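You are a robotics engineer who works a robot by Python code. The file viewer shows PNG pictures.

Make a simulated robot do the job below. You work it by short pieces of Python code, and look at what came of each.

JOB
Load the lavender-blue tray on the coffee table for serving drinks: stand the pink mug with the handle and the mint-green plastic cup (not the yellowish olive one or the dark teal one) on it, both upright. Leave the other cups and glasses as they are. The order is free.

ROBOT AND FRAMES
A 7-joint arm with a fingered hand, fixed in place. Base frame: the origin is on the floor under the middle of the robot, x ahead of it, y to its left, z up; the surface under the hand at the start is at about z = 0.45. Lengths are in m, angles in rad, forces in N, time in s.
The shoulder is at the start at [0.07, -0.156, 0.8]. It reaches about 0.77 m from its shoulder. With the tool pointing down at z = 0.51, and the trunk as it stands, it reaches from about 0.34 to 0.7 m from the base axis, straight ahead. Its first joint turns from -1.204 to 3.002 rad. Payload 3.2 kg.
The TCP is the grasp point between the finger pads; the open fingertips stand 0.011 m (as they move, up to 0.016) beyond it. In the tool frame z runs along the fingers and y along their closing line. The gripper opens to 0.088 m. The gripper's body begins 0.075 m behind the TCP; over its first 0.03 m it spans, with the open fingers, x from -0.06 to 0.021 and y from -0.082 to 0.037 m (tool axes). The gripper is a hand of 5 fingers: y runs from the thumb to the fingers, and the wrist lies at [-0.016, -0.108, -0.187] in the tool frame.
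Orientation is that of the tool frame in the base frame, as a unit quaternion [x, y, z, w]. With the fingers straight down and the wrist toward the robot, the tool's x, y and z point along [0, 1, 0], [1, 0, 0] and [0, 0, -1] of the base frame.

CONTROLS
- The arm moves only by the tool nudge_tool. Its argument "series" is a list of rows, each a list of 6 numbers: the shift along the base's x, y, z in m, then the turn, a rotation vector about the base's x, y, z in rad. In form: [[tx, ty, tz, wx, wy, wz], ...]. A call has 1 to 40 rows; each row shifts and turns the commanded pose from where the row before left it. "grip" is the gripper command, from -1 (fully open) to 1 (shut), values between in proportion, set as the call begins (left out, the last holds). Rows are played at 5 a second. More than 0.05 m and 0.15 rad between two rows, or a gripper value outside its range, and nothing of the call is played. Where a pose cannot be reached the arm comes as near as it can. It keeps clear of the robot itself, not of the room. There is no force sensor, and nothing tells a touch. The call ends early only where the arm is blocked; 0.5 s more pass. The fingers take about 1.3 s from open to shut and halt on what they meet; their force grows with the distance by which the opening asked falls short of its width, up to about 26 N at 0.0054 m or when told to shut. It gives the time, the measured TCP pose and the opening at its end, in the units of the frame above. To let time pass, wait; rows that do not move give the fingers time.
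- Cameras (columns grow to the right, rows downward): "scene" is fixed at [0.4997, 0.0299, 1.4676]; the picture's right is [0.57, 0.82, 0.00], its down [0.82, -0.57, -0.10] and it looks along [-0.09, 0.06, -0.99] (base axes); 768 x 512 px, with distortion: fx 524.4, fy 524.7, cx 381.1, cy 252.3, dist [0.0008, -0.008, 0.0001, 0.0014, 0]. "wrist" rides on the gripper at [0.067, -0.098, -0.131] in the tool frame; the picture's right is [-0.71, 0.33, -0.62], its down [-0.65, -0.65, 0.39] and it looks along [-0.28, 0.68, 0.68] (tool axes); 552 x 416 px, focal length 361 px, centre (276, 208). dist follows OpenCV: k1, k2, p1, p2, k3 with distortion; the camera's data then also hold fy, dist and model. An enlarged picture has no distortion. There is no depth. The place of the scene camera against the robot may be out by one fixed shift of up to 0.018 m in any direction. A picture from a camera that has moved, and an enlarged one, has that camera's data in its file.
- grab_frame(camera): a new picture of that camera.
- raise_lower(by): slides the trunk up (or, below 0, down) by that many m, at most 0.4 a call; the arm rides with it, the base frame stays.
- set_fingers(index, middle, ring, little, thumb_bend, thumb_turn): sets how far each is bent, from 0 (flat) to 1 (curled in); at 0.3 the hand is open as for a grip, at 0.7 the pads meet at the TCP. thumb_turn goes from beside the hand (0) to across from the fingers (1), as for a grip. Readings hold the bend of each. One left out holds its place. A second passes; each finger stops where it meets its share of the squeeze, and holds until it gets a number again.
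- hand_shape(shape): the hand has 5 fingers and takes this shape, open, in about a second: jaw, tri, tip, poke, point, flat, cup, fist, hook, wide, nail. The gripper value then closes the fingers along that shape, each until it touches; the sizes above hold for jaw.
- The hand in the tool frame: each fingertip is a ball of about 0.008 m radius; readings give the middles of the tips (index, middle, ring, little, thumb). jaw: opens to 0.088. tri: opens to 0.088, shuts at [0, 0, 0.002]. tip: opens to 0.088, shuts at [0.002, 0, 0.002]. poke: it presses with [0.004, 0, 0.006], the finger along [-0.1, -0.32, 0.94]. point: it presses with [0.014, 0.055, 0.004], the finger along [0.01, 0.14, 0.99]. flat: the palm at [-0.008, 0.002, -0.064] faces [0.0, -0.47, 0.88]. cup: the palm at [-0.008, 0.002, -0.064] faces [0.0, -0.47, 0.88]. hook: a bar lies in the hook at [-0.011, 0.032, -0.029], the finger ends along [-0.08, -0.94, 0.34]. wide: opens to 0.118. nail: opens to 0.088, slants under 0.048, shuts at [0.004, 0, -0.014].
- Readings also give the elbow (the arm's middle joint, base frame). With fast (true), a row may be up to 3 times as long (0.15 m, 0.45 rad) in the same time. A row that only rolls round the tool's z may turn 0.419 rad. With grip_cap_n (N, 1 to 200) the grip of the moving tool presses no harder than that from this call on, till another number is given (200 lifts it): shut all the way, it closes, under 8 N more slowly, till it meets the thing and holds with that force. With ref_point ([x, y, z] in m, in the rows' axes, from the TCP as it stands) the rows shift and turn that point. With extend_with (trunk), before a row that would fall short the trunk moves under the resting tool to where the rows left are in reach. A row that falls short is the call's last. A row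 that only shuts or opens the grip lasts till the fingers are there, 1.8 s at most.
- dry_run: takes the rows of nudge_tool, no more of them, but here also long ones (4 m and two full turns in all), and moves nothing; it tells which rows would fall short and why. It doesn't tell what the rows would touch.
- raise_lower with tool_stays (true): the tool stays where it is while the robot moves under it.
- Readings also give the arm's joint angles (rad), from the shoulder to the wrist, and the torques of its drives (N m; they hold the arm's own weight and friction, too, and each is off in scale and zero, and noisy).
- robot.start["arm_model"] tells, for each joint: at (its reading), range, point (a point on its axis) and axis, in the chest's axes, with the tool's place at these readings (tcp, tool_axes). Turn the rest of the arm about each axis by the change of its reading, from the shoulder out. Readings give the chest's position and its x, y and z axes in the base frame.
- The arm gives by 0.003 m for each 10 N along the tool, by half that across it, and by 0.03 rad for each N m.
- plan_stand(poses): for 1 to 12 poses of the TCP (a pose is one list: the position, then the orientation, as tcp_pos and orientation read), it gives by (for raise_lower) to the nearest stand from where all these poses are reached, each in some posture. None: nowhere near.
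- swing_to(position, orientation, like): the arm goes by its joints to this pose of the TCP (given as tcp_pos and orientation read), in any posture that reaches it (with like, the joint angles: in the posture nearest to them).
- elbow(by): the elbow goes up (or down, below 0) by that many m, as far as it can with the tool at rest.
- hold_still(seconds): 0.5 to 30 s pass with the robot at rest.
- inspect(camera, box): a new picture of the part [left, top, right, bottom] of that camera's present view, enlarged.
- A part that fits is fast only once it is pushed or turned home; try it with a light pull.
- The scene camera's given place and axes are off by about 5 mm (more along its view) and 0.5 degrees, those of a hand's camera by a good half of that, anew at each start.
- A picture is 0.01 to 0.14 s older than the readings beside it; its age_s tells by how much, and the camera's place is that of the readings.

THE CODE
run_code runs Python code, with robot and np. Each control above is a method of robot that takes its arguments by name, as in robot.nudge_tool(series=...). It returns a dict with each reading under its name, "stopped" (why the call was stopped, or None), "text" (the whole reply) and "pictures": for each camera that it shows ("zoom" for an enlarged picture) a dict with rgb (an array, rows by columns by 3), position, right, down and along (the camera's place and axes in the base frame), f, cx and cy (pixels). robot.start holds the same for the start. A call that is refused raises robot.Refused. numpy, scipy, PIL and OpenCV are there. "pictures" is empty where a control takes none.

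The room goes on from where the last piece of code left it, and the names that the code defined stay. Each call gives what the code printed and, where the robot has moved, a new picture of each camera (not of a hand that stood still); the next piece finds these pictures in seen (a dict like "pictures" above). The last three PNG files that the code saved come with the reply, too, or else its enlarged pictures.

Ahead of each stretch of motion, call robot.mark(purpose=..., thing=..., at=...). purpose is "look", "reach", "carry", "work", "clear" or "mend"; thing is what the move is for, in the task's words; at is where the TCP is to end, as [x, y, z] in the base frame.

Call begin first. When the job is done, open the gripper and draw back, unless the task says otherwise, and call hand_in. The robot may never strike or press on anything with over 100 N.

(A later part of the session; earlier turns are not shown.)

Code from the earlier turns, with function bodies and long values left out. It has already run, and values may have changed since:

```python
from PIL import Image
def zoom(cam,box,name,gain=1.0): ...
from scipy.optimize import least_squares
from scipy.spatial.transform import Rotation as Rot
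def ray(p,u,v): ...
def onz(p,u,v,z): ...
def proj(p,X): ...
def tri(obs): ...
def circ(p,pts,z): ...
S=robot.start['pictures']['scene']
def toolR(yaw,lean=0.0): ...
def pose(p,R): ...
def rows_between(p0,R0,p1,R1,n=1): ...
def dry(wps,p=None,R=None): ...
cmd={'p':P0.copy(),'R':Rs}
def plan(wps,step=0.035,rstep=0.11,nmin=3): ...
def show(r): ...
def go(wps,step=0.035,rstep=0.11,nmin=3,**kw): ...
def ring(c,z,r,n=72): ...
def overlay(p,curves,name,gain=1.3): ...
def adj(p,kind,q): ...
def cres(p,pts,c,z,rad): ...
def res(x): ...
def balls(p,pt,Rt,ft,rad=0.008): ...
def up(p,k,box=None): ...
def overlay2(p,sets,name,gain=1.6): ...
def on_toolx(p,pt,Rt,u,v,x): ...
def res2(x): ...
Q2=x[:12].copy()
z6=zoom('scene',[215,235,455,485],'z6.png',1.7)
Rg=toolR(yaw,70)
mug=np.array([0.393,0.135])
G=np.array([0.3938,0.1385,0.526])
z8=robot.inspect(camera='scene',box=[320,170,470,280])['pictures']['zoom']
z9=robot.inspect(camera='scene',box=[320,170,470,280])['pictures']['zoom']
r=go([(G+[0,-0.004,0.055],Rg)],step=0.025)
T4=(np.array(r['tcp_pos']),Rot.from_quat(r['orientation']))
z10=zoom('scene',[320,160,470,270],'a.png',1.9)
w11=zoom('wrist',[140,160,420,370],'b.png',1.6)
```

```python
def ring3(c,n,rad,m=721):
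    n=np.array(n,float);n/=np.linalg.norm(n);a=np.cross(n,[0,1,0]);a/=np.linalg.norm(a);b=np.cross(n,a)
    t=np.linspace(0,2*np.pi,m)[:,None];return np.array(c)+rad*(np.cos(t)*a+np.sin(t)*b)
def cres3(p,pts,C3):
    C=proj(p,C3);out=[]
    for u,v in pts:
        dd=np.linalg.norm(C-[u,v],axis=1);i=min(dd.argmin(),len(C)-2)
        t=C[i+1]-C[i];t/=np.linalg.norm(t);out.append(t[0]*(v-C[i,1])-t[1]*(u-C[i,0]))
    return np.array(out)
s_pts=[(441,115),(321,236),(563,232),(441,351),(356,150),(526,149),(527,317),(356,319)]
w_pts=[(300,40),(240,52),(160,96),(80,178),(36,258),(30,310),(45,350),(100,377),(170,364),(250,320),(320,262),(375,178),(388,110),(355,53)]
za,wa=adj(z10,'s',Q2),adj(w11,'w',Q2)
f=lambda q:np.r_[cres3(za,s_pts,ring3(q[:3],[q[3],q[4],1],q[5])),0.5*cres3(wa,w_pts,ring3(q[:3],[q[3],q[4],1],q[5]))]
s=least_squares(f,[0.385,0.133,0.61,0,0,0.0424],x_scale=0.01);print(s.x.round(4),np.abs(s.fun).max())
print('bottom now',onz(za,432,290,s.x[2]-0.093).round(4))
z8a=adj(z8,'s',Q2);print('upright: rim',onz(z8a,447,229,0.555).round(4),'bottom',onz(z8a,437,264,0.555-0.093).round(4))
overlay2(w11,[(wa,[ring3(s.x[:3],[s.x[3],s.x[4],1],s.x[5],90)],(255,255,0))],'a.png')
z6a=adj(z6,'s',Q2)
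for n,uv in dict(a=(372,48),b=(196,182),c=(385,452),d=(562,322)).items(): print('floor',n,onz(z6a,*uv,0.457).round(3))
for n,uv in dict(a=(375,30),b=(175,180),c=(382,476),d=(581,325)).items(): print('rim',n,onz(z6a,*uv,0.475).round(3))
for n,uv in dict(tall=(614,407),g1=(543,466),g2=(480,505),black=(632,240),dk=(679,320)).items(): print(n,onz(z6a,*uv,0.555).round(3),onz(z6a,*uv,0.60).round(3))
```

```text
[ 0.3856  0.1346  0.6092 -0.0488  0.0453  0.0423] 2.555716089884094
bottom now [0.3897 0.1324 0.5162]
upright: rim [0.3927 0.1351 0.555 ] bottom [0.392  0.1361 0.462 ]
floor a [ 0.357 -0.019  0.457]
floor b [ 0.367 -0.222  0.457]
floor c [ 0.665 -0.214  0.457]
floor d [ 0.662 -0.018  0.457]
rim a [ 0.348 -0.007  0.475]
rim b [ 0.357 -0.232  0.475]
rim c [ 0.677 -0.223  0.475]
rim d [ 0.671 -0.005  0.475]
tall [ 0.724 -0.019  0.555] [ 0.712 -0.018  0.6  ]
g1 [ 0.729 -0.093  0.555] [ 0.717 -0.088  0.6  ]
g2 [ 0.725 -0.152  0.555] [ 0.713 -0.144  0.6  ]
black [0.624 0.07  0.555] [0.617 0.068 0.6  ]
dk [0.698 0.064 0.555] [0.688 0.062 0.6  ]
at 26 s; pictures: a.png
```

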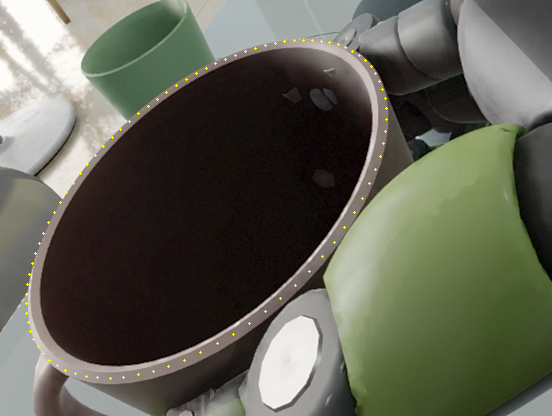

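```python
n=np.array([-0.048,0.04,1]);n/=np.linalg.norm(n)
base_t=T4[1].inv().apply(s.x[:3]-0.1005*n-T4[0]);n_t=T4[1].inv().apply(n)
def level(Rh,n_t):
    a=Rh.apply(n_t);w=np.cross(a,[0,0,1]);return Rot.from_rotvec(w/np.linalg.norm(w)*np.arcsin(np.linalg.norm(w)))*Rh
Rp=level(toolR(-25,70),n_t)
Pp=np.array([0.58,-0.118,0.457])-Rp.apply(base_t);print(Pp,base_t)
wps=[([0.408,0.04,0.59],level(toolR(-6,70),n_t)),([0.475,-0.07,0.588],level(toolR(-16,70),n_t)),(Pp+[-0.008,0.001,0.04],Rp),(Pp+[0,0,0.012],Rp)]
print(dry(wps+[(Pp,Rp)],cmd['p'],cmd['R']))
robot.mark(purpose='carry',thing='pink mug',at=Pp.tolist())
r=go(wps,step=0.03);show(r)
z11=zoom('scene',[270,320,420,440],'a.png',1.7)
```

```text
[ 0.58676543 -0.1187897   0.52814034] [-0.06869567 -0.0031934   0.0194435 ]
every row is in reach
fingertips at the last pose, as now bent (base frame): [[0.626, -0.132, 0.535], [0.618, -0.132, 0.516], [0.613, -0.139, 0.501], [0.604, -0.156, 0.489], [0.541, -0.095, 0.531]]
rows 16 cmd [ 0.5868 -0.1188  0.5401] err [-0.0005  0.0009  0.002 ] rot err [-0.     0.002 -0.002]
stopped None
t 30.3
tcp_pos [0.5863, -0.1179, 0.5421]
orientation [0.688, 0.421, 0.488, -0.333]
gripper_width 0.0704
shape wide
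bend [0.4, 0.45, 0.46, 0.48, 0.34, 0.98]
fingertips [[0.008, 0.0395, 0.0013], [-0.0104, 0.0347, 0.0046], [-0.0269, 0.0344, -0.0003], [-0.0459, 0.0332, -0.0137], [-0.0011, -0.0506, 0.0027]]
joint angles [0.86, 1.133, 1.759, 1.679, -1.253, 0.183, 0.78]
joint torques [10.38, 3.85, 8.4, 2.58, 0.04, 0.97, 0.01]
elbow [0.1714, -0.3711, 0.72]
chest position [0.0002, -0.0014, 0.802]
a.png (512, 768, 3) {'position': array([0.4997, 0.0299, 1.4676]), 'right': array([0.5689, 0.8224, 0.    ]), 'down': array([ 0.818 , -0.5659, -0.1034]), 'along': array([-0.0851,  0.0588, -0.9946]), 'f': 2235.2, 'cx': 538.2, 'cy': -288.3, 'age_s': 0.081}
at 30 s; pictures: scene, wrist, a.png
```

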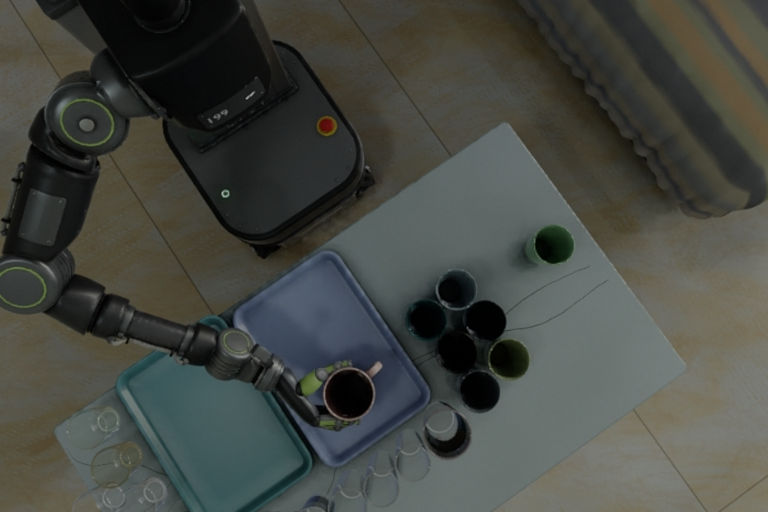

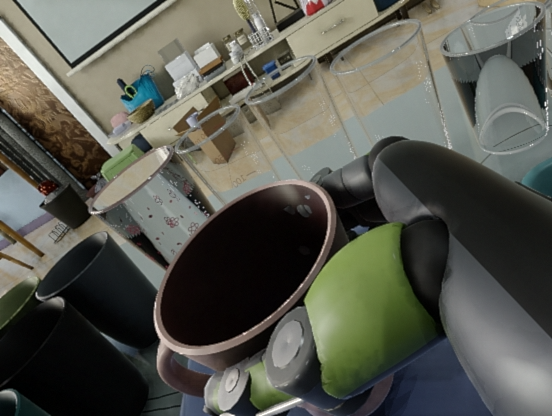

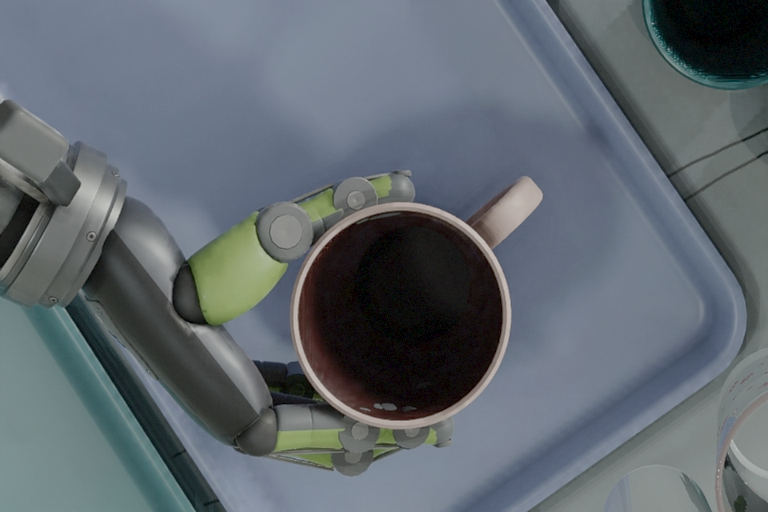

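```python
r_before=r
w13=robot.inspect(camera='wrist',box=[140,160,420,370])['pictures']['zoom']
r=go([(cmd['p']+[0,0,-0.0145],Rp)],step=0.008,nmin=4);show(r)
w14=zoom('wrist',[140,160,420,370],'b.png',1.6)
Image.fromarray(np.clip(np.abs(w14['rgb'].astype(int)-w13['rgb'])*4,0,255).astype(np.uint8)).save('a.png')
w15=zoom('wrist',[280,326,400,416],'c.png',2.0)
```

```text
rows 5 cmd [ 0.5868 -0.1188  0.5256] err [-0.0008  0.0016  0.0017] rot err [ 0.001 -0.001 -0.002]
stopped None
t 31.7
tcp_pos [0.586, -0.1172, 0.5273]
orientation [0.687, 0.421, 0.489, -0.333]
gripper_width 0.0705
shape wide
bend [0.41, 0.45, 0.47, 0.48, 0.34, 0.98]
fingertips [[0.008, 0.0395, 0.0013], [-0.0104, 0.0347, 0.0046], [-0.0276, 0.034, 0.0001], [-0.0459, 0.0332, -0.0137], [-0.0004, -0.0513, 0.0014]]
joint angles [0.82, 1.103, 1.775, 1.637, -1.388, 0.197, 0.892]
joint torques [9.19, 3.68, 7.66, 2.47, 0.02, 0.66, -0.05]
elbow [0.1733, -0.365, 0.7158]
chest position [0.0001, -0.0014, 0.8021]
b.png (416, 552, 3) {'position': array([ 0.4571, -0.174 ,  0.6373]), 'right': array([-0.0602, -0.8636, -0.5007]), 'down': array([-0.5477,  0.4479, -0.7067]), 'along': array([ 0.8345,  0.2317, -0.5   ]), 'f': 711.8, 'cx': 268.1, 'cy': 95.6, 'age_s': 0.082}
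c.png (416, 552, 3) {'position': array([ 0.4571, -0.174 ,  0.6373]), 'right': array([-0.0602, -0.8636, -0.5007]), 'down': array([-0.5477,  0.4479, -0.7067]), 'along': array([ 0.8345,  0.2317, -0.5   ]), 'f': 1660.9, 'cx': -18.4, 'cy': -540.8, 'age_s': 0.082}
at 32 s; pictures: scene, wrist, b.png, a.png, c.png
```

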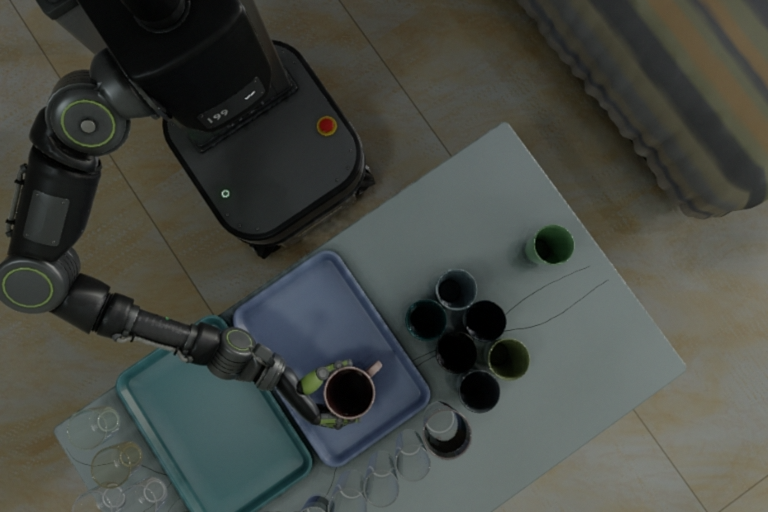

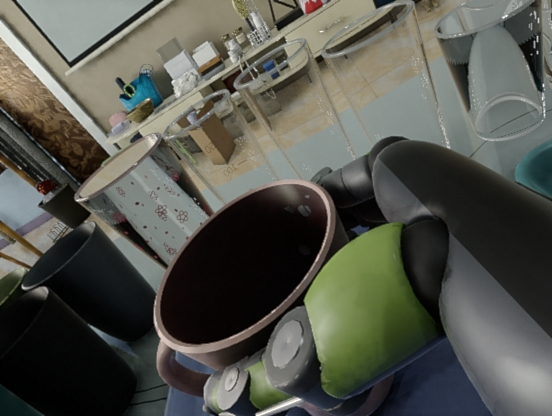

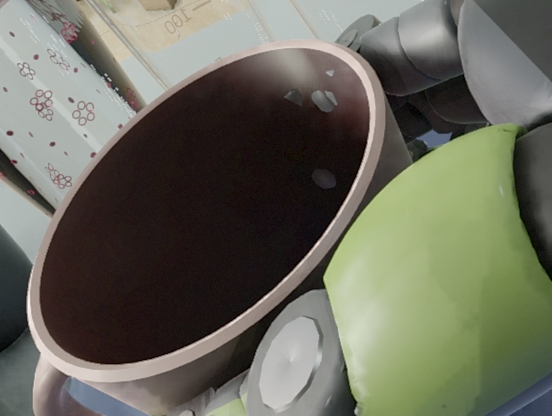

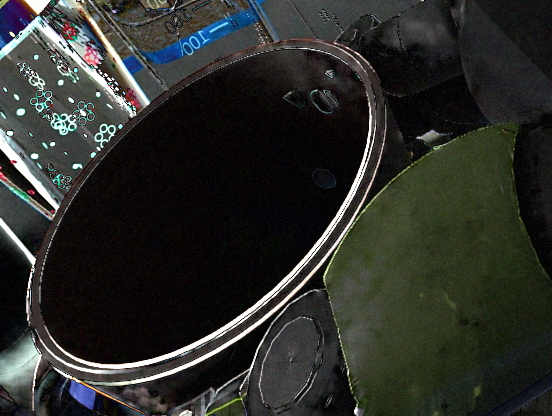

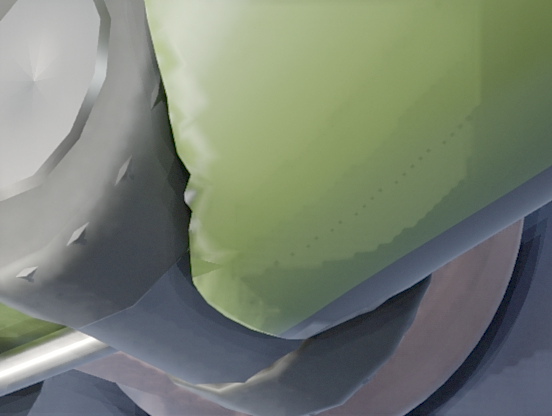

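```python
def dvec(yaw): return np.array([-np.sin(np.radians(yaw)),np.cos(np.radians(yaw)),0])
dp=dvec(-25);Pnow=cmd['p'].copy()
cy=-20;Rc=toolR(cy,62);dc=dvec(cy);yc=Rc.as_matrix()[:,1]
cup=np.array([0.572,0.316])
Gc=np.r_[cup,0.523]+0.005*dc+0.003*yc
pre=Gc-0.03*dc+[0,0,0.10]
out=[(Pnow-0.022*dp+[0,0,0.008],Rp),(Pnow-0.05*dp+[0,0,0.075],Rp)]
over=[([0.553,-0.11,0.645],toolR(-24,68)),([0.545,0.12,0.65],toolR(-22,65)),(pre,Rc)]
print(dry(out+over+[(Gc,Rc)],cmd['p'],cmd['R']))
robot.mark(purpose='clear',thing='pink mug',at=out[-1][0].tolist())
r=robot.nudge_tool(series=[[0]*6],grip=-1);print(r['t'],r['gripper_width'])
rows,Ps,Rl=plan(out+over,step=0.038)
print(np.array(Ps).round(3))
z12=zoom('scene',[270,320,420,440],'a.png',1.7)
```

```text
every row is in reach
fingertips at the last pose, as now bent (base frame): [[0.616, 0.311, 0.531], [0.609, 0.307, 0.513], [0.604, 0.296, 0.499], [0.596, 0.278, 0.491], [0.529, 0.339, 0.523]]
33.3 0.1169
[[ 0.587 -0.119  0.526]
 [ 0.584 -0.125  0.527]
 [ 0.577 -0.139  0.534]
 [ 0.572 -0.154  0.558]
 [ 0.567 -0.164  0.595]
 [ 0.56  -0.15   0.624]
 [ 0.554 -0.116  0.644]
 [ 0.551 -0.084  0.646]
 [ 0.549 -0.05   0.648]
 [ 0.548 -0.014  0.649]
 [ 0.546  0.024  0.649]
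 [ 0.546  0.061  0.65 ]
 [ 0.545  0.098  0.65 ]
 [ 0.545  0.134  0.65 ]
 [ 0.547  0.169  0.647]
 [ 0.551  0.204  0.642]
 [ 0.557  0.239  0.635]
 [ 0.562  0.268  0.628]
 [ 0.565  0.286  0.624]
 [ 0.566  0.291  0.623]]
a.png (512, 768, 3) {'position': array([0.4997, 0.0299, 1.4676]), 'right': array([0.5689, 0.8224, 0.    ]), 'down': array([ 0.818 , -0.5659, -0.1034]), 'along': array([-0.0851,  0.0588, -0.9946]), 'f': 2235.2, 'cx': 538.2, 'cy': -288.3, 'age_s': 0.084}
at 33 s; pictures: scene, wrist, a.png
```

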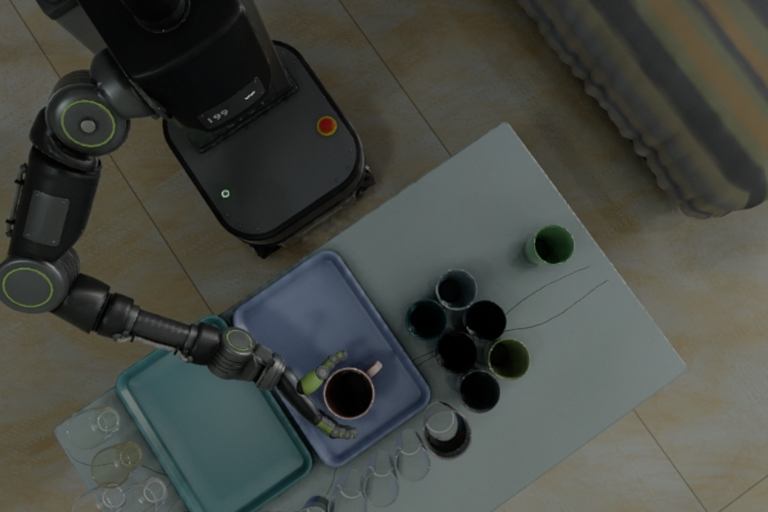

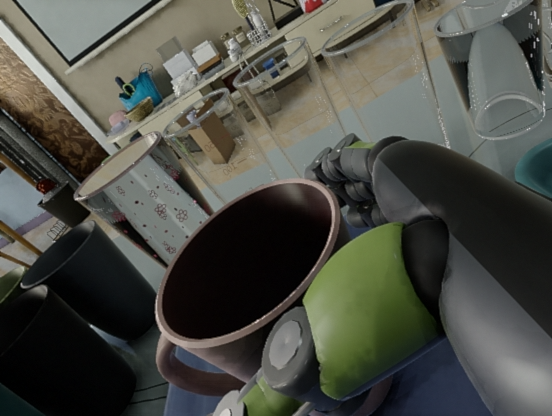

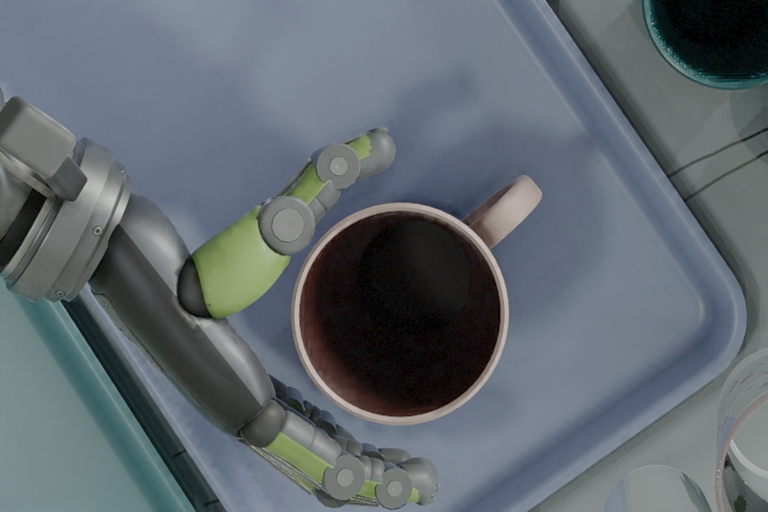

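```python
out=[(Pnow-0.022*dp+[0,0,0.01],Rp),(Pnow-0.04*dp+[0,0,0.09],Rp)]
robot.mark(purpose='clear',thing='pink mug',at=out[-1][0].tolist())
r=go(out,step=0.032)
robot.mark(purpose='reach',thing='mint-green plastic cup',at=Gc.tolist())
over=[([0.558,-0.09,0.645],toolR(-24,68)),([0.55,0.12,0.65],toolR(-22,65)),(pre,Rc)]
r=go(over,step=0.042);show(r)
T5=(np.array(r['tcp_pos']),Rot.from_quat(r['orientation']));ft5=np.array(r['fingertips'])
z13=robot.inspect(camera='scene',box=[470,195,620,305])['pictures']['zoom']
overlay2(z13,[(adj(z13,'s',Q2),balls(z13,*T5,ft5[[0,1,4]])+[ring(cup,0.552,0.0353)],(255,255,0))],'a.png',1.9)
w16=robot.inspect(camera='wrist',box=[200,266,400,416])['pictures']['zoom']
overlay2(w16,[(adj(w16,'w',Q2),[ring(cup,0.552,0.0353)],(255,255,0))],'c.png',1.7)
```

```text
rows 7 cmd [ 0.5699 -0.155   0.6156] err [-0.0008 -0.0004  0.0005] rot err [-0.001  0.001 -0.001]
rows 14 cmd [0.5663 0.2915 0.623 ] err [-0.0004  0.0015 -0.0002] rot err [ 0.008 -0.    -0.   ]
stopped None
t 39.5
tcp_pos [0.5659, 0.293, 0.6228]
orientation [0.701, 0.49, 0.424, -0.298]
gripper_width 0.1178
shape wide
bend [0.2, 0.2, 0.19, 0.08, 0.0, 0.96]
fingertips [[0.0087, 0.064, -0.0104], [-0.0101, 0.0677, -0.0059], [-0.0283, 0.0663, -0.0111], [-0.0484, 0.0596, -0.0296], [0.0002, -0.0681, -0.0042]]
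joint angles [1.623, -0.108, 1.166, 1.279, 0.342, 0.766, -0.148]
joint torques [12.04, 0.58, 7.26, -1.4, -0.73, 0.03, 0.03]
elbow [0.3154, -0.1032, 0.8026]
chest position [0.001, 0.0, 0.8019]
at 40 s; pictures: scene, wrist, a.png, c.png
```

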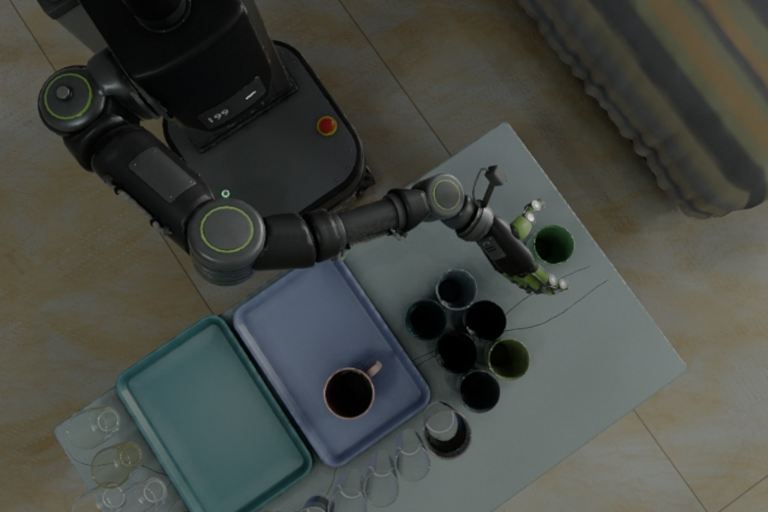

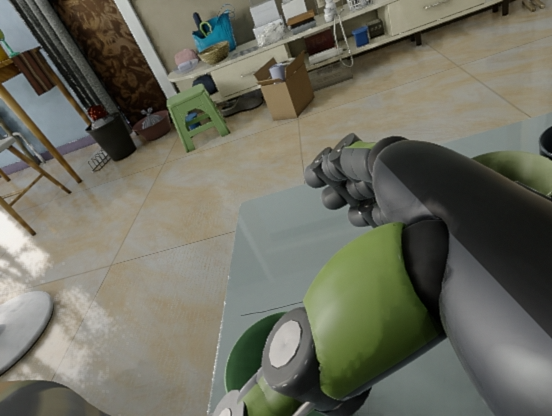

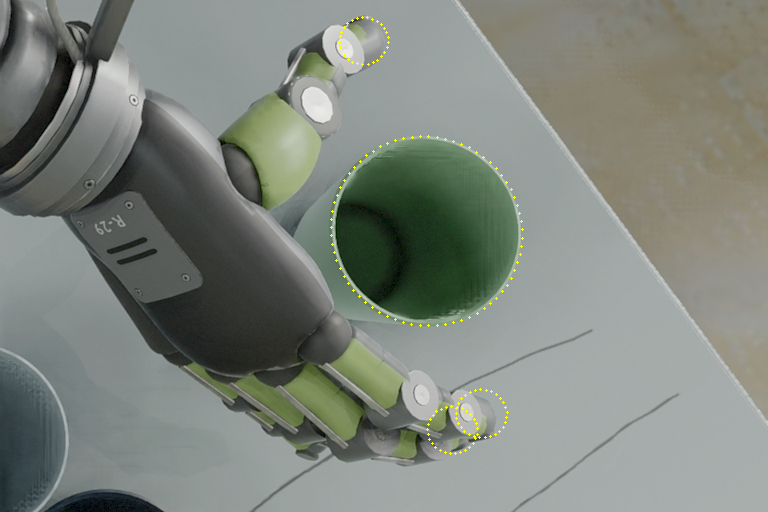

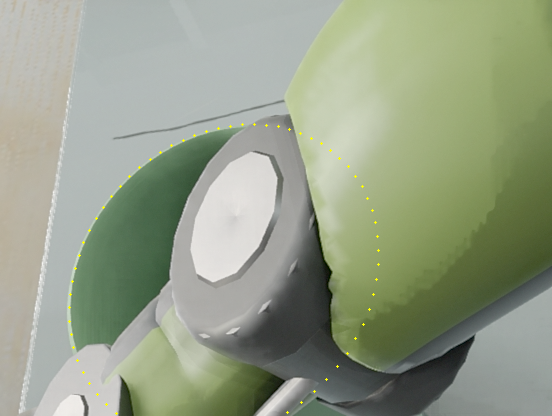

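```python
Gc2=Gc+[0,-0.001,0]
r=go([(Gc2-0.012*dc+[0,0,0.035],Rc),(Gc2,Rc)],step=0.028)
z14=robot.inspect(camera='scene',box=[470,195,620,305])['pictures']['zoom']
overlay2(z14,[(adj(z14,'s',Q2),[ring(cup,0.552,0.0353)],(255,255,0))],'a.png',1.9)
w17=robot.inspect(camera='wrist',box=[140,160,420,370])['pictures']['zoom']
ok=(r['stopped'] is None) and np.linalg.norm(np.array(r['tcp_pos'])-Gc)<0.005
print(ok)
if ok:
    r=robot.nudge_tool(series=[[0]*6],grip=1-0.044/0.059,grip_cap_n=9)
show(r)
z15=robot.inspect(camera='scene',box=[470,195,620,305])['pictures']['zoom']
overlay2(z15,[(adj(z15,'s',Q2),[ring(cup,0.552,0.0353)],(255,255,0))],'b.png',1.9)
w18=zoom('wrist',[140,160,420,370],'c.png',1.6)
```

```text
rows 7 cmd [0.5765 0.3187 0.523 ] err [ 0.0002 -0.0002  0.0007] rot err [-0.     0.005  0.002]
True
stopped None
t 43.4
tcp_pos [0.5779, 0.3197, 0.5244]
orientation [0.704, 0.491, 0.419, -0.297]
gripper_width 0.0634
shape wide
bend [0.34, 0.46, 0.44, 0.45, 0.42, 0.99]
fingertips [[0.0093, 0.0451, -0.0005], [-0.0109, 0.0339, 0.0043], [-0.028, 0.0369, 0.0007], [-0.0447, 0.0366, -0.0153], [0.0003, -0.0399, 0.003]]
joint angles [1.33, -0.354, 1.058, 0.792, 0.161, 0.6, -0.051]
joint torques [11.77, -2.78, 5.19, -1.64, -0.53, 0.18, 0.02]
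elbow [0.2824, -0.0441, 0.7297]
chest position [0.0015, 0.0002, 0.7976]
c.png (416, 552, 3) {'position': array([0.4557, 0.2737, 0.6465]), 'right': array([ 0.0095, -0.9436, -0.331 ]), 'down': array([-0.605 ,  0.258 , -0.7532]), 'along': array([ 0.7961,  0.2074, -0.5685]), 'f': 711.8, 'cx': 268.1, 'cy': 95.6, 'age_s': 0.078}
at 43 s; pictures: scene, wrist, a.png, b.png, c.png
```

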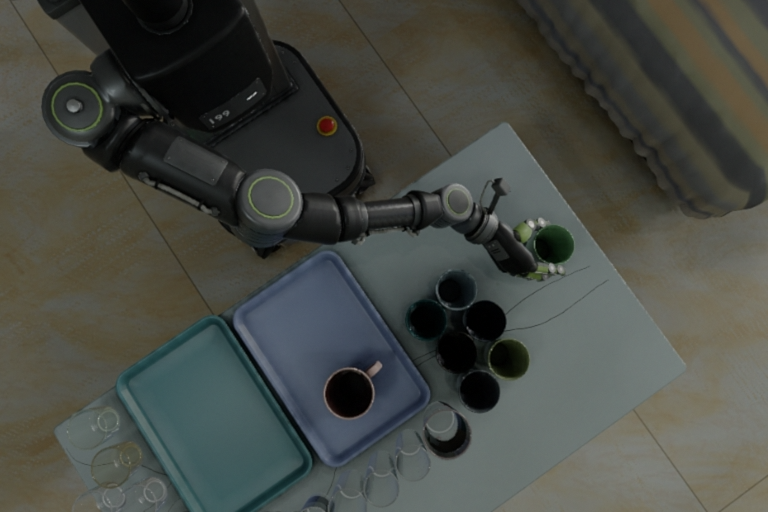

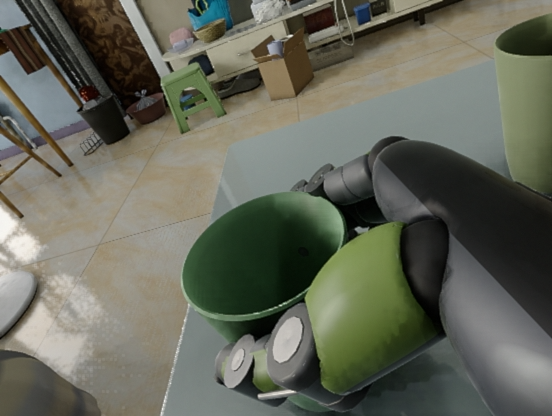

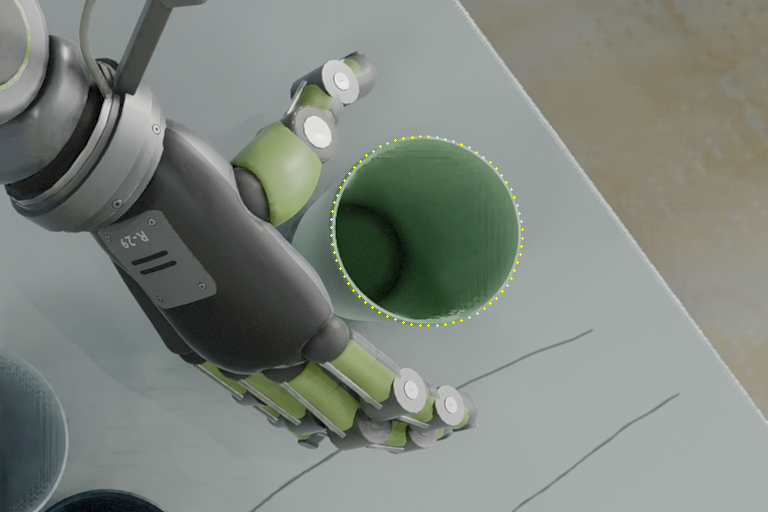

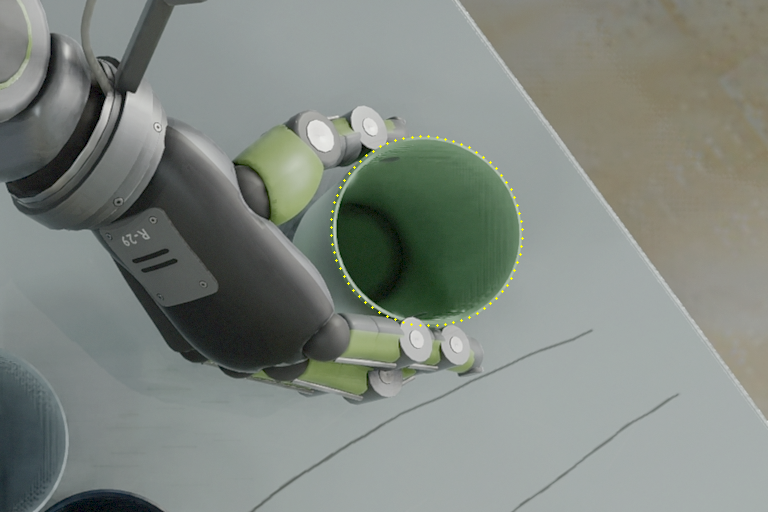

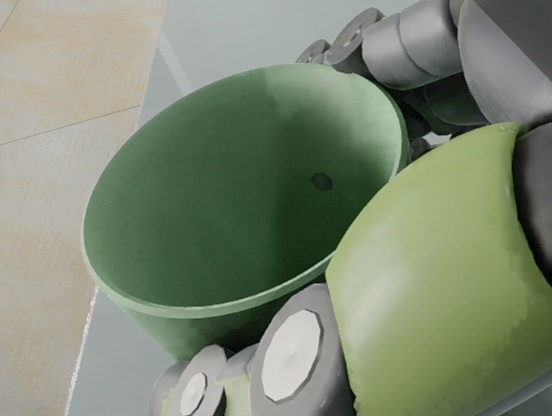

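```python
T6=(np.array(r['tcp_pos']),Rot.from_quat(r['orientation']))
robot.mark(purpose='carry',thing='mint-green plastic cup',at=[0.435,-0.118,0.528])
r=go([(Gc2+[-0.004,-0.004,0.07],Rc)],step=0.028);show(r)
T7=(np.array(r['tcp_pos']),Rot.from_quat(r['orientation']))
z16=zoom('scene',[480,185,630,295],'a.png',1.9)
w19=zoom('wrist',[140,160,420,370],'b.png',1.6)
Image.fromarray(np.clip(np.abs(w19['rgb'].astype(int)-w18['rgb'])*4,0,255).astype(np.uint8)).save('c.png')
```

```text
rows 6 cmd [0.5725 0.3147 0.593 ] err [-0.0009 -0.0003  0.0019] rot err [-0.002  0.004  0.001]
stopped None
t 45.1
tcp_pos [0.5716, 0.3144, 0.5949]
orientation [0.703, 0.492, 0.42, -0.296]
gripper_width 0.0618
shape wide
bend [0.37, 0.46, 0.46, 0.46, 0.42, 0.99]
fingertips [[0.0092, 0.0424, 0.0006], [-0.0109, 0.0339, 0.0043], [-0.0282, 0.0343, 0.0003], [-0.0447, 0.0336, -0.0147], [-0.0019, -0.0398, 0.0035]]
joint angles [1.548, -0.237, 1.129, 1.079, 0.34, 0.707, -0.147]
joint torques [12.13, -1.03, 6.8, -2.05, -0.57, -0.05, -0.02]
elbow [0.3061, -0.0736, 0.7832]
chest position [0.0016, 0.0002, 0.7976]
a.png (512, 768, 3) {'position': array([0.4997, 0.0299, 1.4676]), 'right': array([0.5689, 0.8224, 0.    ]), 'down': array([ 0.818 , -0.5659, -0.1034]), 'along': array([-0.0851,  0.0588, -0.9946]), 'f': 2443.4, 'cx': -425.3, 'cy': 313.0, 'age_s': 0.064}
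b.png (416, 552, 3) {'position': array([0.4519, 0.2703, 0.7172]), 'right': array([ 0.0073, -0.9435, -0.3315]), 'down': array([-0.6047,  0.2599, -0.7528]), 'along': array([ 0.7964,  0.2059, -0.5686]), 'f': 711.8, 'cx': 268.1, 'cy': 95.6, 'age_s': 0.096}
at 45 s; pictures: scene, wrist, a.png, b.png, c.png
```

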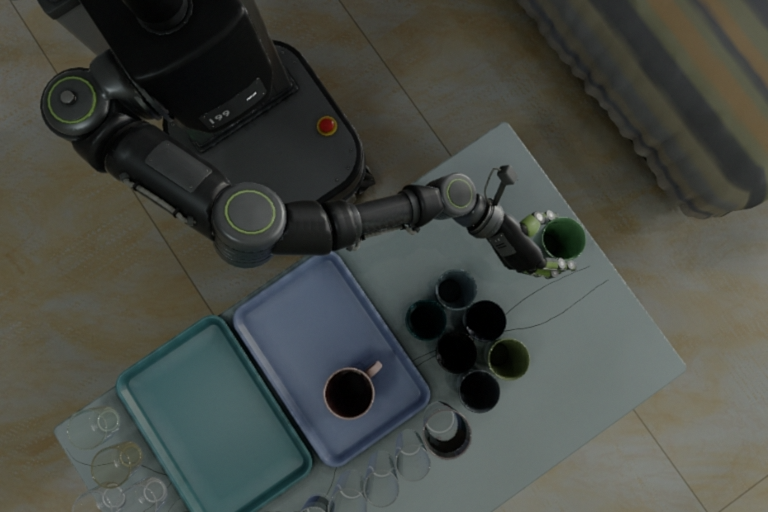

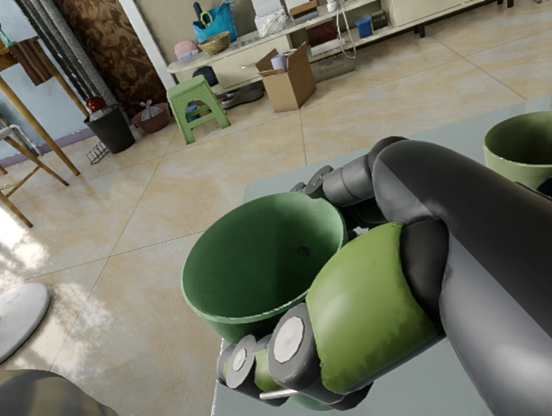

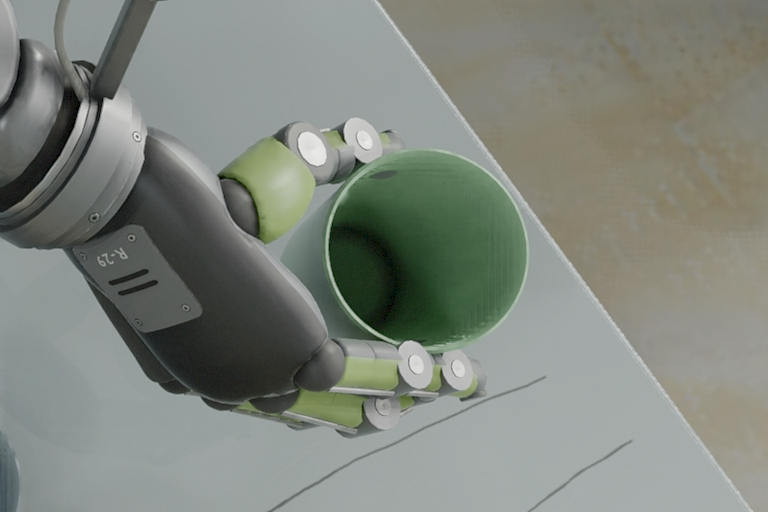

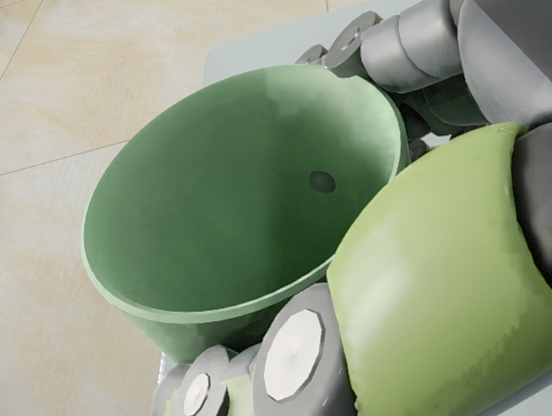

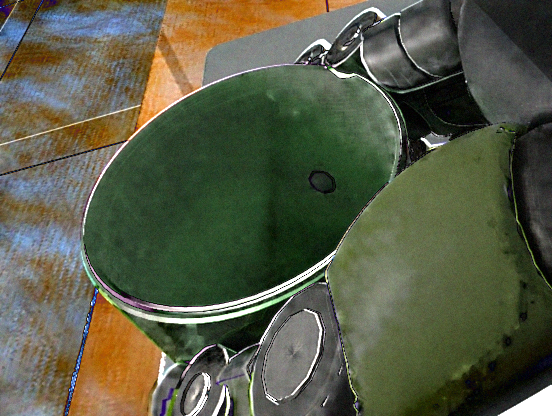

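```python
offc=T6[0][:2]-cup
Pc=np.r_[np.array([0.432,-0.118])+offc,0.5272]
wps=[([0.548,0.265,0.645],Rc),([0.485,0.12,0.655],Rc),([0.447,-0.03,0.615],Rc),(Pc+[0,0.006,0.042],Rc),(Pc+[0,0,0.012],Rc)]
txt=dry(wps+[(Pc,Rc)],cmd['p'],cmd['R']);print(txt)
print(np.array(plan(wps,step=0.035)[1]).round(3))
if txt.startswith('every row'):
    robot.mark(purpose='carry',thing='mint-green plastic cup',at=Pc.tolist())
    r=go(wps,step=0.035);show(r)
    z17=zoom('scene',[235,250,405,380],'a.png',1.7)
    w20=zoom('wrist',[140,160,420,370],'b.png',1.6)
```

```text
every row is in reach
fingertips at the last pose, as now bent (base frame): [[0.48, -0.124, 0.536], [0.469, -0.126, 0.518], [0.466, -0.138, 0.504], [0.458, -0.156, 0.496], [0.401, -0.098, 0.526]]
[[ 0.573  0.315  0.593]
 [ 0.571  0.311  0.598]
 [ 0.566  0.301  0.614]
 [ 0.556  0.282  0.636]
 [ 0.544  0.257  0.646]
 [ 0.53   0.228  0.65 ]
 [ 0.516  0.196  0.653]
 [ 0.501  0.163  0.654]
 [ 0.488  0.13   0.655]
 [ 0.478  0.098  0.654]
 [ 0.468  0.065  0.648]
 [ 0.46   0.032  0.638]
 [ 0.452  0.     0.627]
 [ 0.447 -0.031  0.615]
 [ 0.442 -0.066  0.601]
 [ 0.439 -0.097  0.583]
 [ 0.438 -0.11   0.563]
 [ 0.438 -0.114  0.546]
 [ 0.438 -0.114  0.539]]
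rows 18 cmd [ 0.4379 -0.1143  0.5392] err [0.0009 0.002  0.0021] rot err [0.005 0.002 0.002]
stopped None
t 49.9
tcp_pos [0.4388, -0.1123, 0.5413]
orientation [0.701, 0.491, 0.422, -0.298]
gripper_width 0.0626
shape wide
bend [0.38, 0.46, 0.46, 0.46, 0.42, 0.99]
fingertips [[0.0092, 0.0424, 0.0006], [-0.0109, 0.0339, 0.0043], [-0.0282, 0.0343, 0.0003], [-0.0446, 0.0334, -0.0142], [-0.0008, -0.0398, 0.0024]]
joint angles [2.171, 1.63, 0.26, 2.262, -0.913, 0.276, 0.197]
joint torques [5.51, -3.86, 6.59, 3.18, -0.25, 0.5, 0.05]
elbow [0.0778, -0.4015, 0.7743]
chest position [-0.0002, -0.0014, 0.7997]
a.png (512, 768, 3) {'position': array([0.4997, 0.0299, 1.4676]), 'right': array([0.5689, 0.8224, 0.    ]), 'down': array([ 0.818 , -0.5659, -0.1034]), 'along': array([-0.0851,  0.0588, -0.9946]), 'f': 2064.9, 'cx': 624.9, 'cy': 9.0, 'age_s': 0.086}
b.png (416, 552, 3) {'position': array([ 0.3155, -0.1588,  0.6634]), 'right': array([ 0.0107, -0.9422, -0.3348]), 'down': array([-0.6033,  0.261 , -0.7537]), 'along': array([ 0.7975,  0.21  , -0.5657]), 'f': 711.8, 'cx': 268.1, 'cy': 95.6, 'age_s': 0.085}
at 50 s; pictures: scene, wrist, a.png, b.png
```

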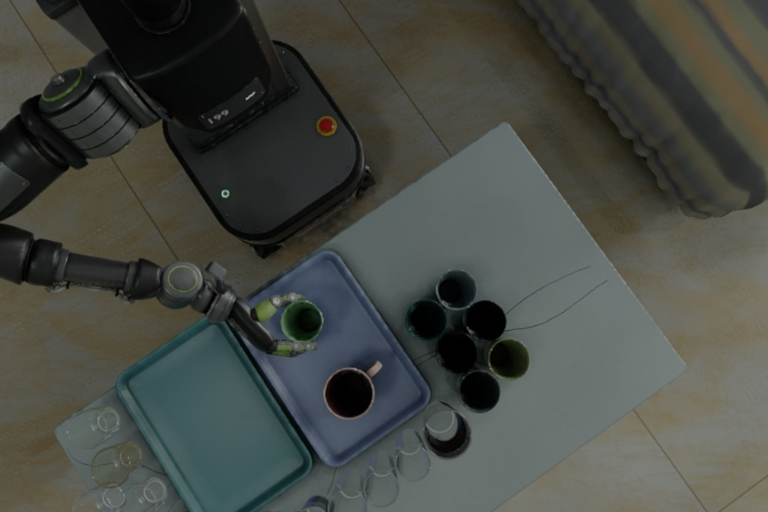

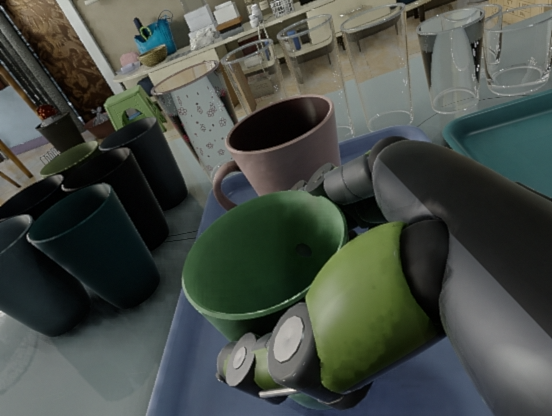

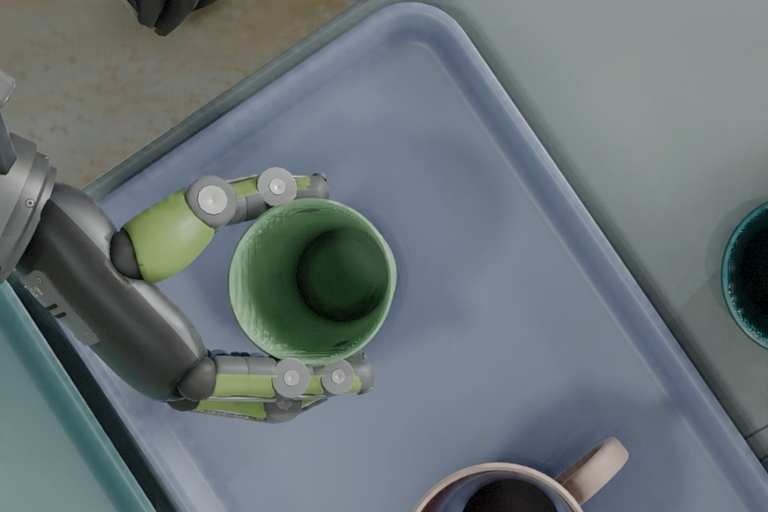

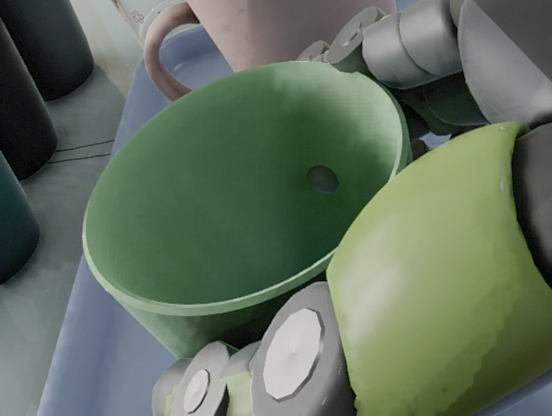

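```python
r=go([(cmd['p']+[0,0,-0.0145],Rc)],step=0.008,nmin=4);show(r)
w21=zoom('wrist',[140,160,420,370],'b.png',1.6)
Image.fromarray(np.clip(np.abs(w21['rgb'].astype(int)-w20['rgb'])*4,0,255).astype(np.uint8)).save('a.png')
w22=zoom('wrist',[250,326,370,416],'c.png',2.0)
```

```text
rows 5 cmd [ 0.4379 -0.1143  0.5247] err [-0.0008  0.0016  0.0035] rot err [0.006 0.    0.002]
stopped None
t 51.1
tcp_pos [0.4371, -0.1127, 0.5282]
orientation [0.701, 0.491, 0.423, -0.298]
gripper_width 0.0624
shape wide
bend [0.38, 0.46, 0.46, 0.46, 0.42, 0.99]
fingertips [[0.0092, 0.0424, 0.0006], [-0.0109, 0.0339, 0.0043], [-0.0282, 0.0343, 0.0003], [-0.0446, 0.0334, -0.0142], [-0.0003, -0.0396, 0.0032]]
joint angles [2.152, 1.48, 0.199, 2.222, -1.098, 0.403, 0.461]
joint torques [4.51, -4.03, 5.83, 1.57, -0.19, 0.49, 0.02]
elbow [0.1077, -0.4049, 0.7924]
chest position [-0.0003, -0.0013, 0.7998]
b.png (416, 552, 3) {'position': array([ 0.317, -0.159,  0.649]), 'right': array([ 0.0136, -0.9414, -0.3371]), 'down': array([-0.6009,  0.2618, -0.7552]), 'along': array([ 0.7992,  0.2129, -0.5622]), 'f': 711.8, 'cx': 268.1, 'cy': 95.6, 'age_s': 0.086}
c.png (416, 552, 3) {'position': array([ 0.317, -0.159,  0.649]), 'right': array([ 0.0136, -0.9414, -0.3371]), 'down': array([-0.6009,  0.2618, -0.7552]), 'along': array([ 0.7992,  0.2129, -0.5622]), 'f': 1660.9, 'cx': 119.6, 'cy': -540.8, 'age_s': 0.086}
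at 51 s; pictures: scene, wrist, b.png, a.png, c.png
```

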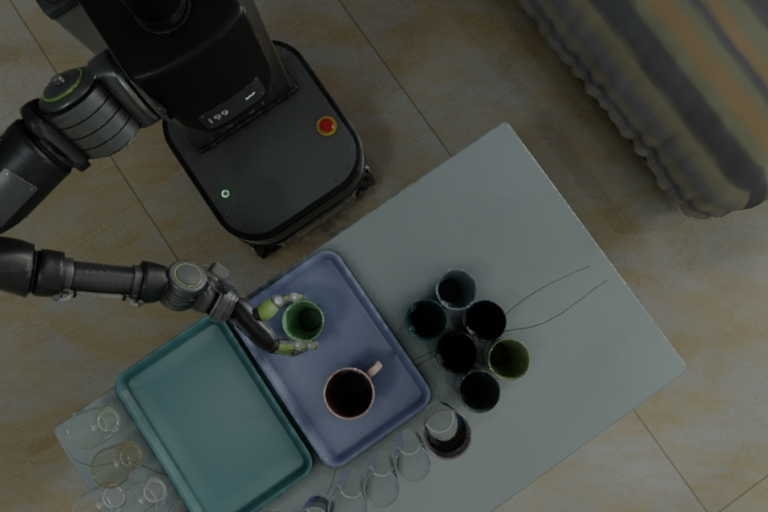

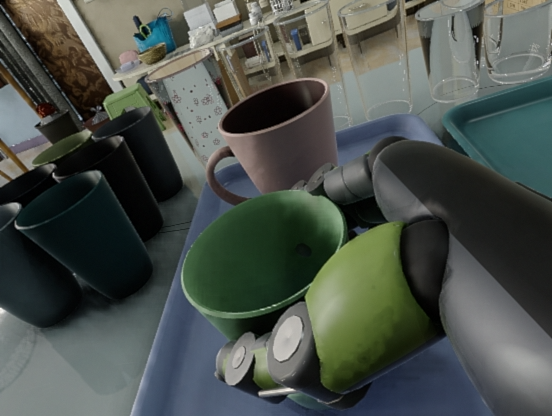

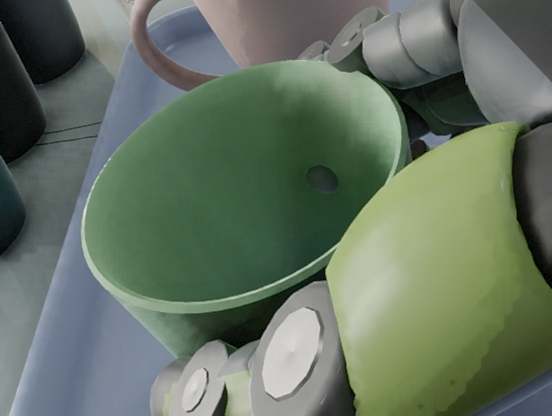

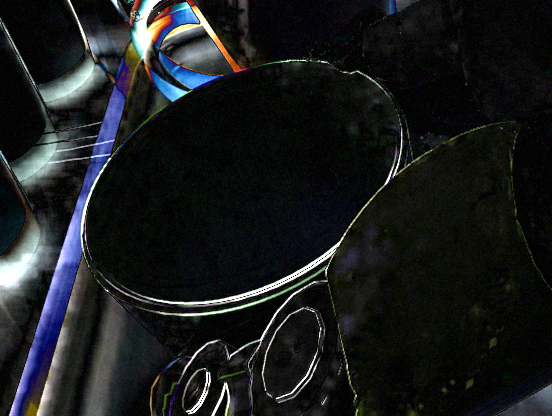

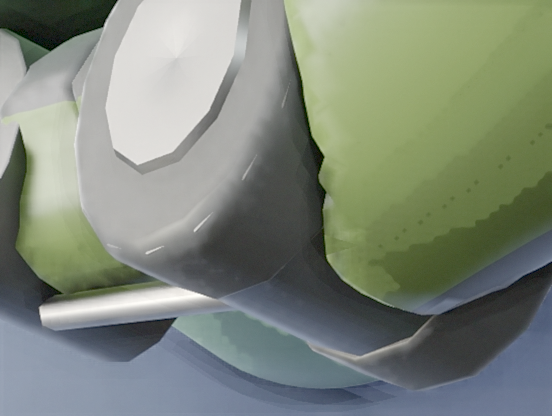

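```python
Pn=cmd['p'].copy()
out=[(Pn-0.025*dc+[0,0,0.012],Rc),(Pn+[-0.008,-0.06,0.08],Rc),(Pn+[0.0,-0.085,0.15],Rc)]
txt=dry(out,cmd['p'],cmd['R']);print(txt)
if txt.startswith('every row'):
    robot.mark(purpose='clear',thing='mint-green plastic cup',at=out[-1][0].tolist())
    r=robot.nudge_tool(series=[[0]*6],grip=-1);print(r['gripper_width'])
    r=go(out,step=0.032);show(r)
    zf=robot.inspect(camera='scene',box=[210,220,550,490])['pictures']['zoom']
    Image.fromarray((255*(zf['rgb']/255.)**(1/1.6)).astype(np.uint8)).save('a.png')
    Sf=robot.grab_frame(camera='scene')['pictures']['scene']
    Image.fromarray(np.clip(np.abs(Sf['rgb'].astype(int)-S['rgb'])*4,0,255).astype(np.uint8)).save('b.png')
```

```text
every row is in reach
fingertips at the last pose, as now bent (base frame): [[0.48, -0.208, 0.683], [0.469, -0.211, 0.665], [0.466, -0.223, 0.651], [0.458, -0.242, 0.643], [0.402, -0.183, 0.675]]
0.1177
rows 9 cmd [ 0.4379 -0.1993  0.6747] err [-0.0013  0.0013 -0.0004] rot err [0.005 0.002 0.002]
stopped None
t 55.1
tcp_pos [0.4366, -0.198, 0.6743]
orientation [0.701, 0.491, 0.422, -0.298]
gripper_width 0.1176
shape wide
bend [0.19, 0.2, 0.19, 0.08, 0.0, 0.97]
fingertips [[0.0095, 0.0656, -0.0119], [-0.0098, 0.0677, -0.0058], [-0.0282, 0.0652, -0.0103], [-0.0482, 0.0588, -0.0287], [-0.0016, -0.0691, -0.0045]]
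joint angles [1.351, 2.021, 1.559, 2.344, -0.86, -0.244, 0.419]
joint torques [3.51, 1.58, 7.03, 0.38, 0.33, 0.64, -0.06]
elbow [-0.0082, -0.3961, 0.8169]
chest position [-0.0003, -0.0014, 0.7997]
at 55 s; pictures: scene, wrist, a.png, b.png
```

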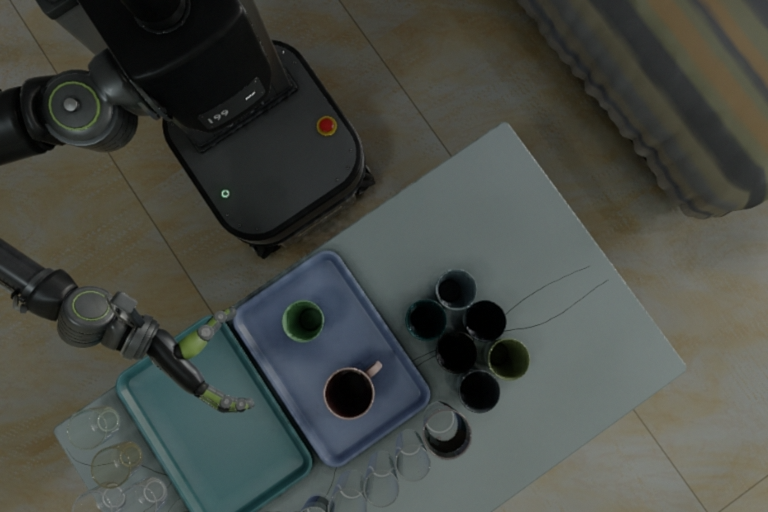

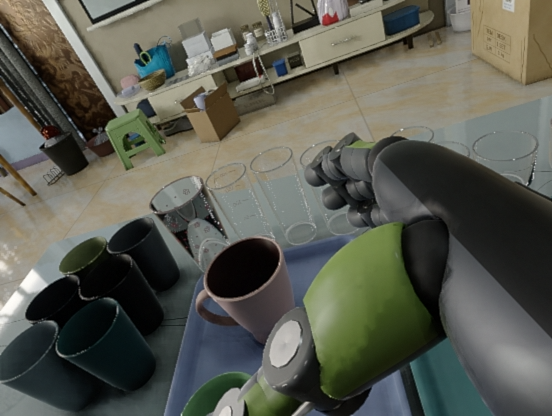

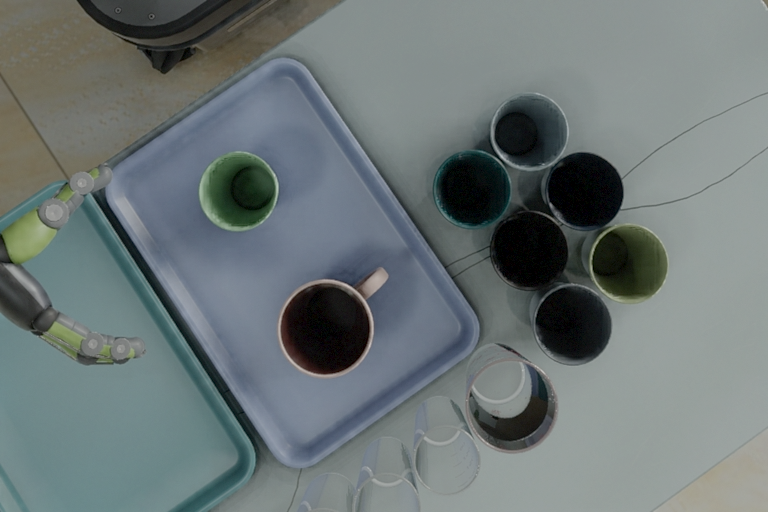

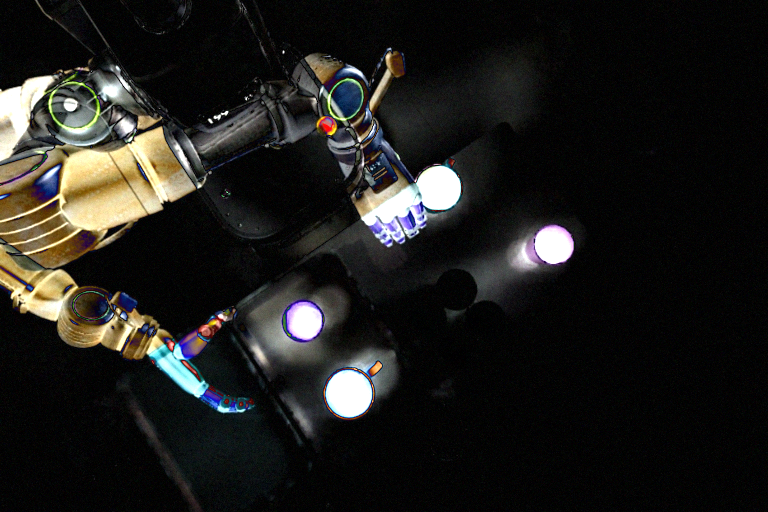

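Request:
hand_in()

```text
Handed in.
```

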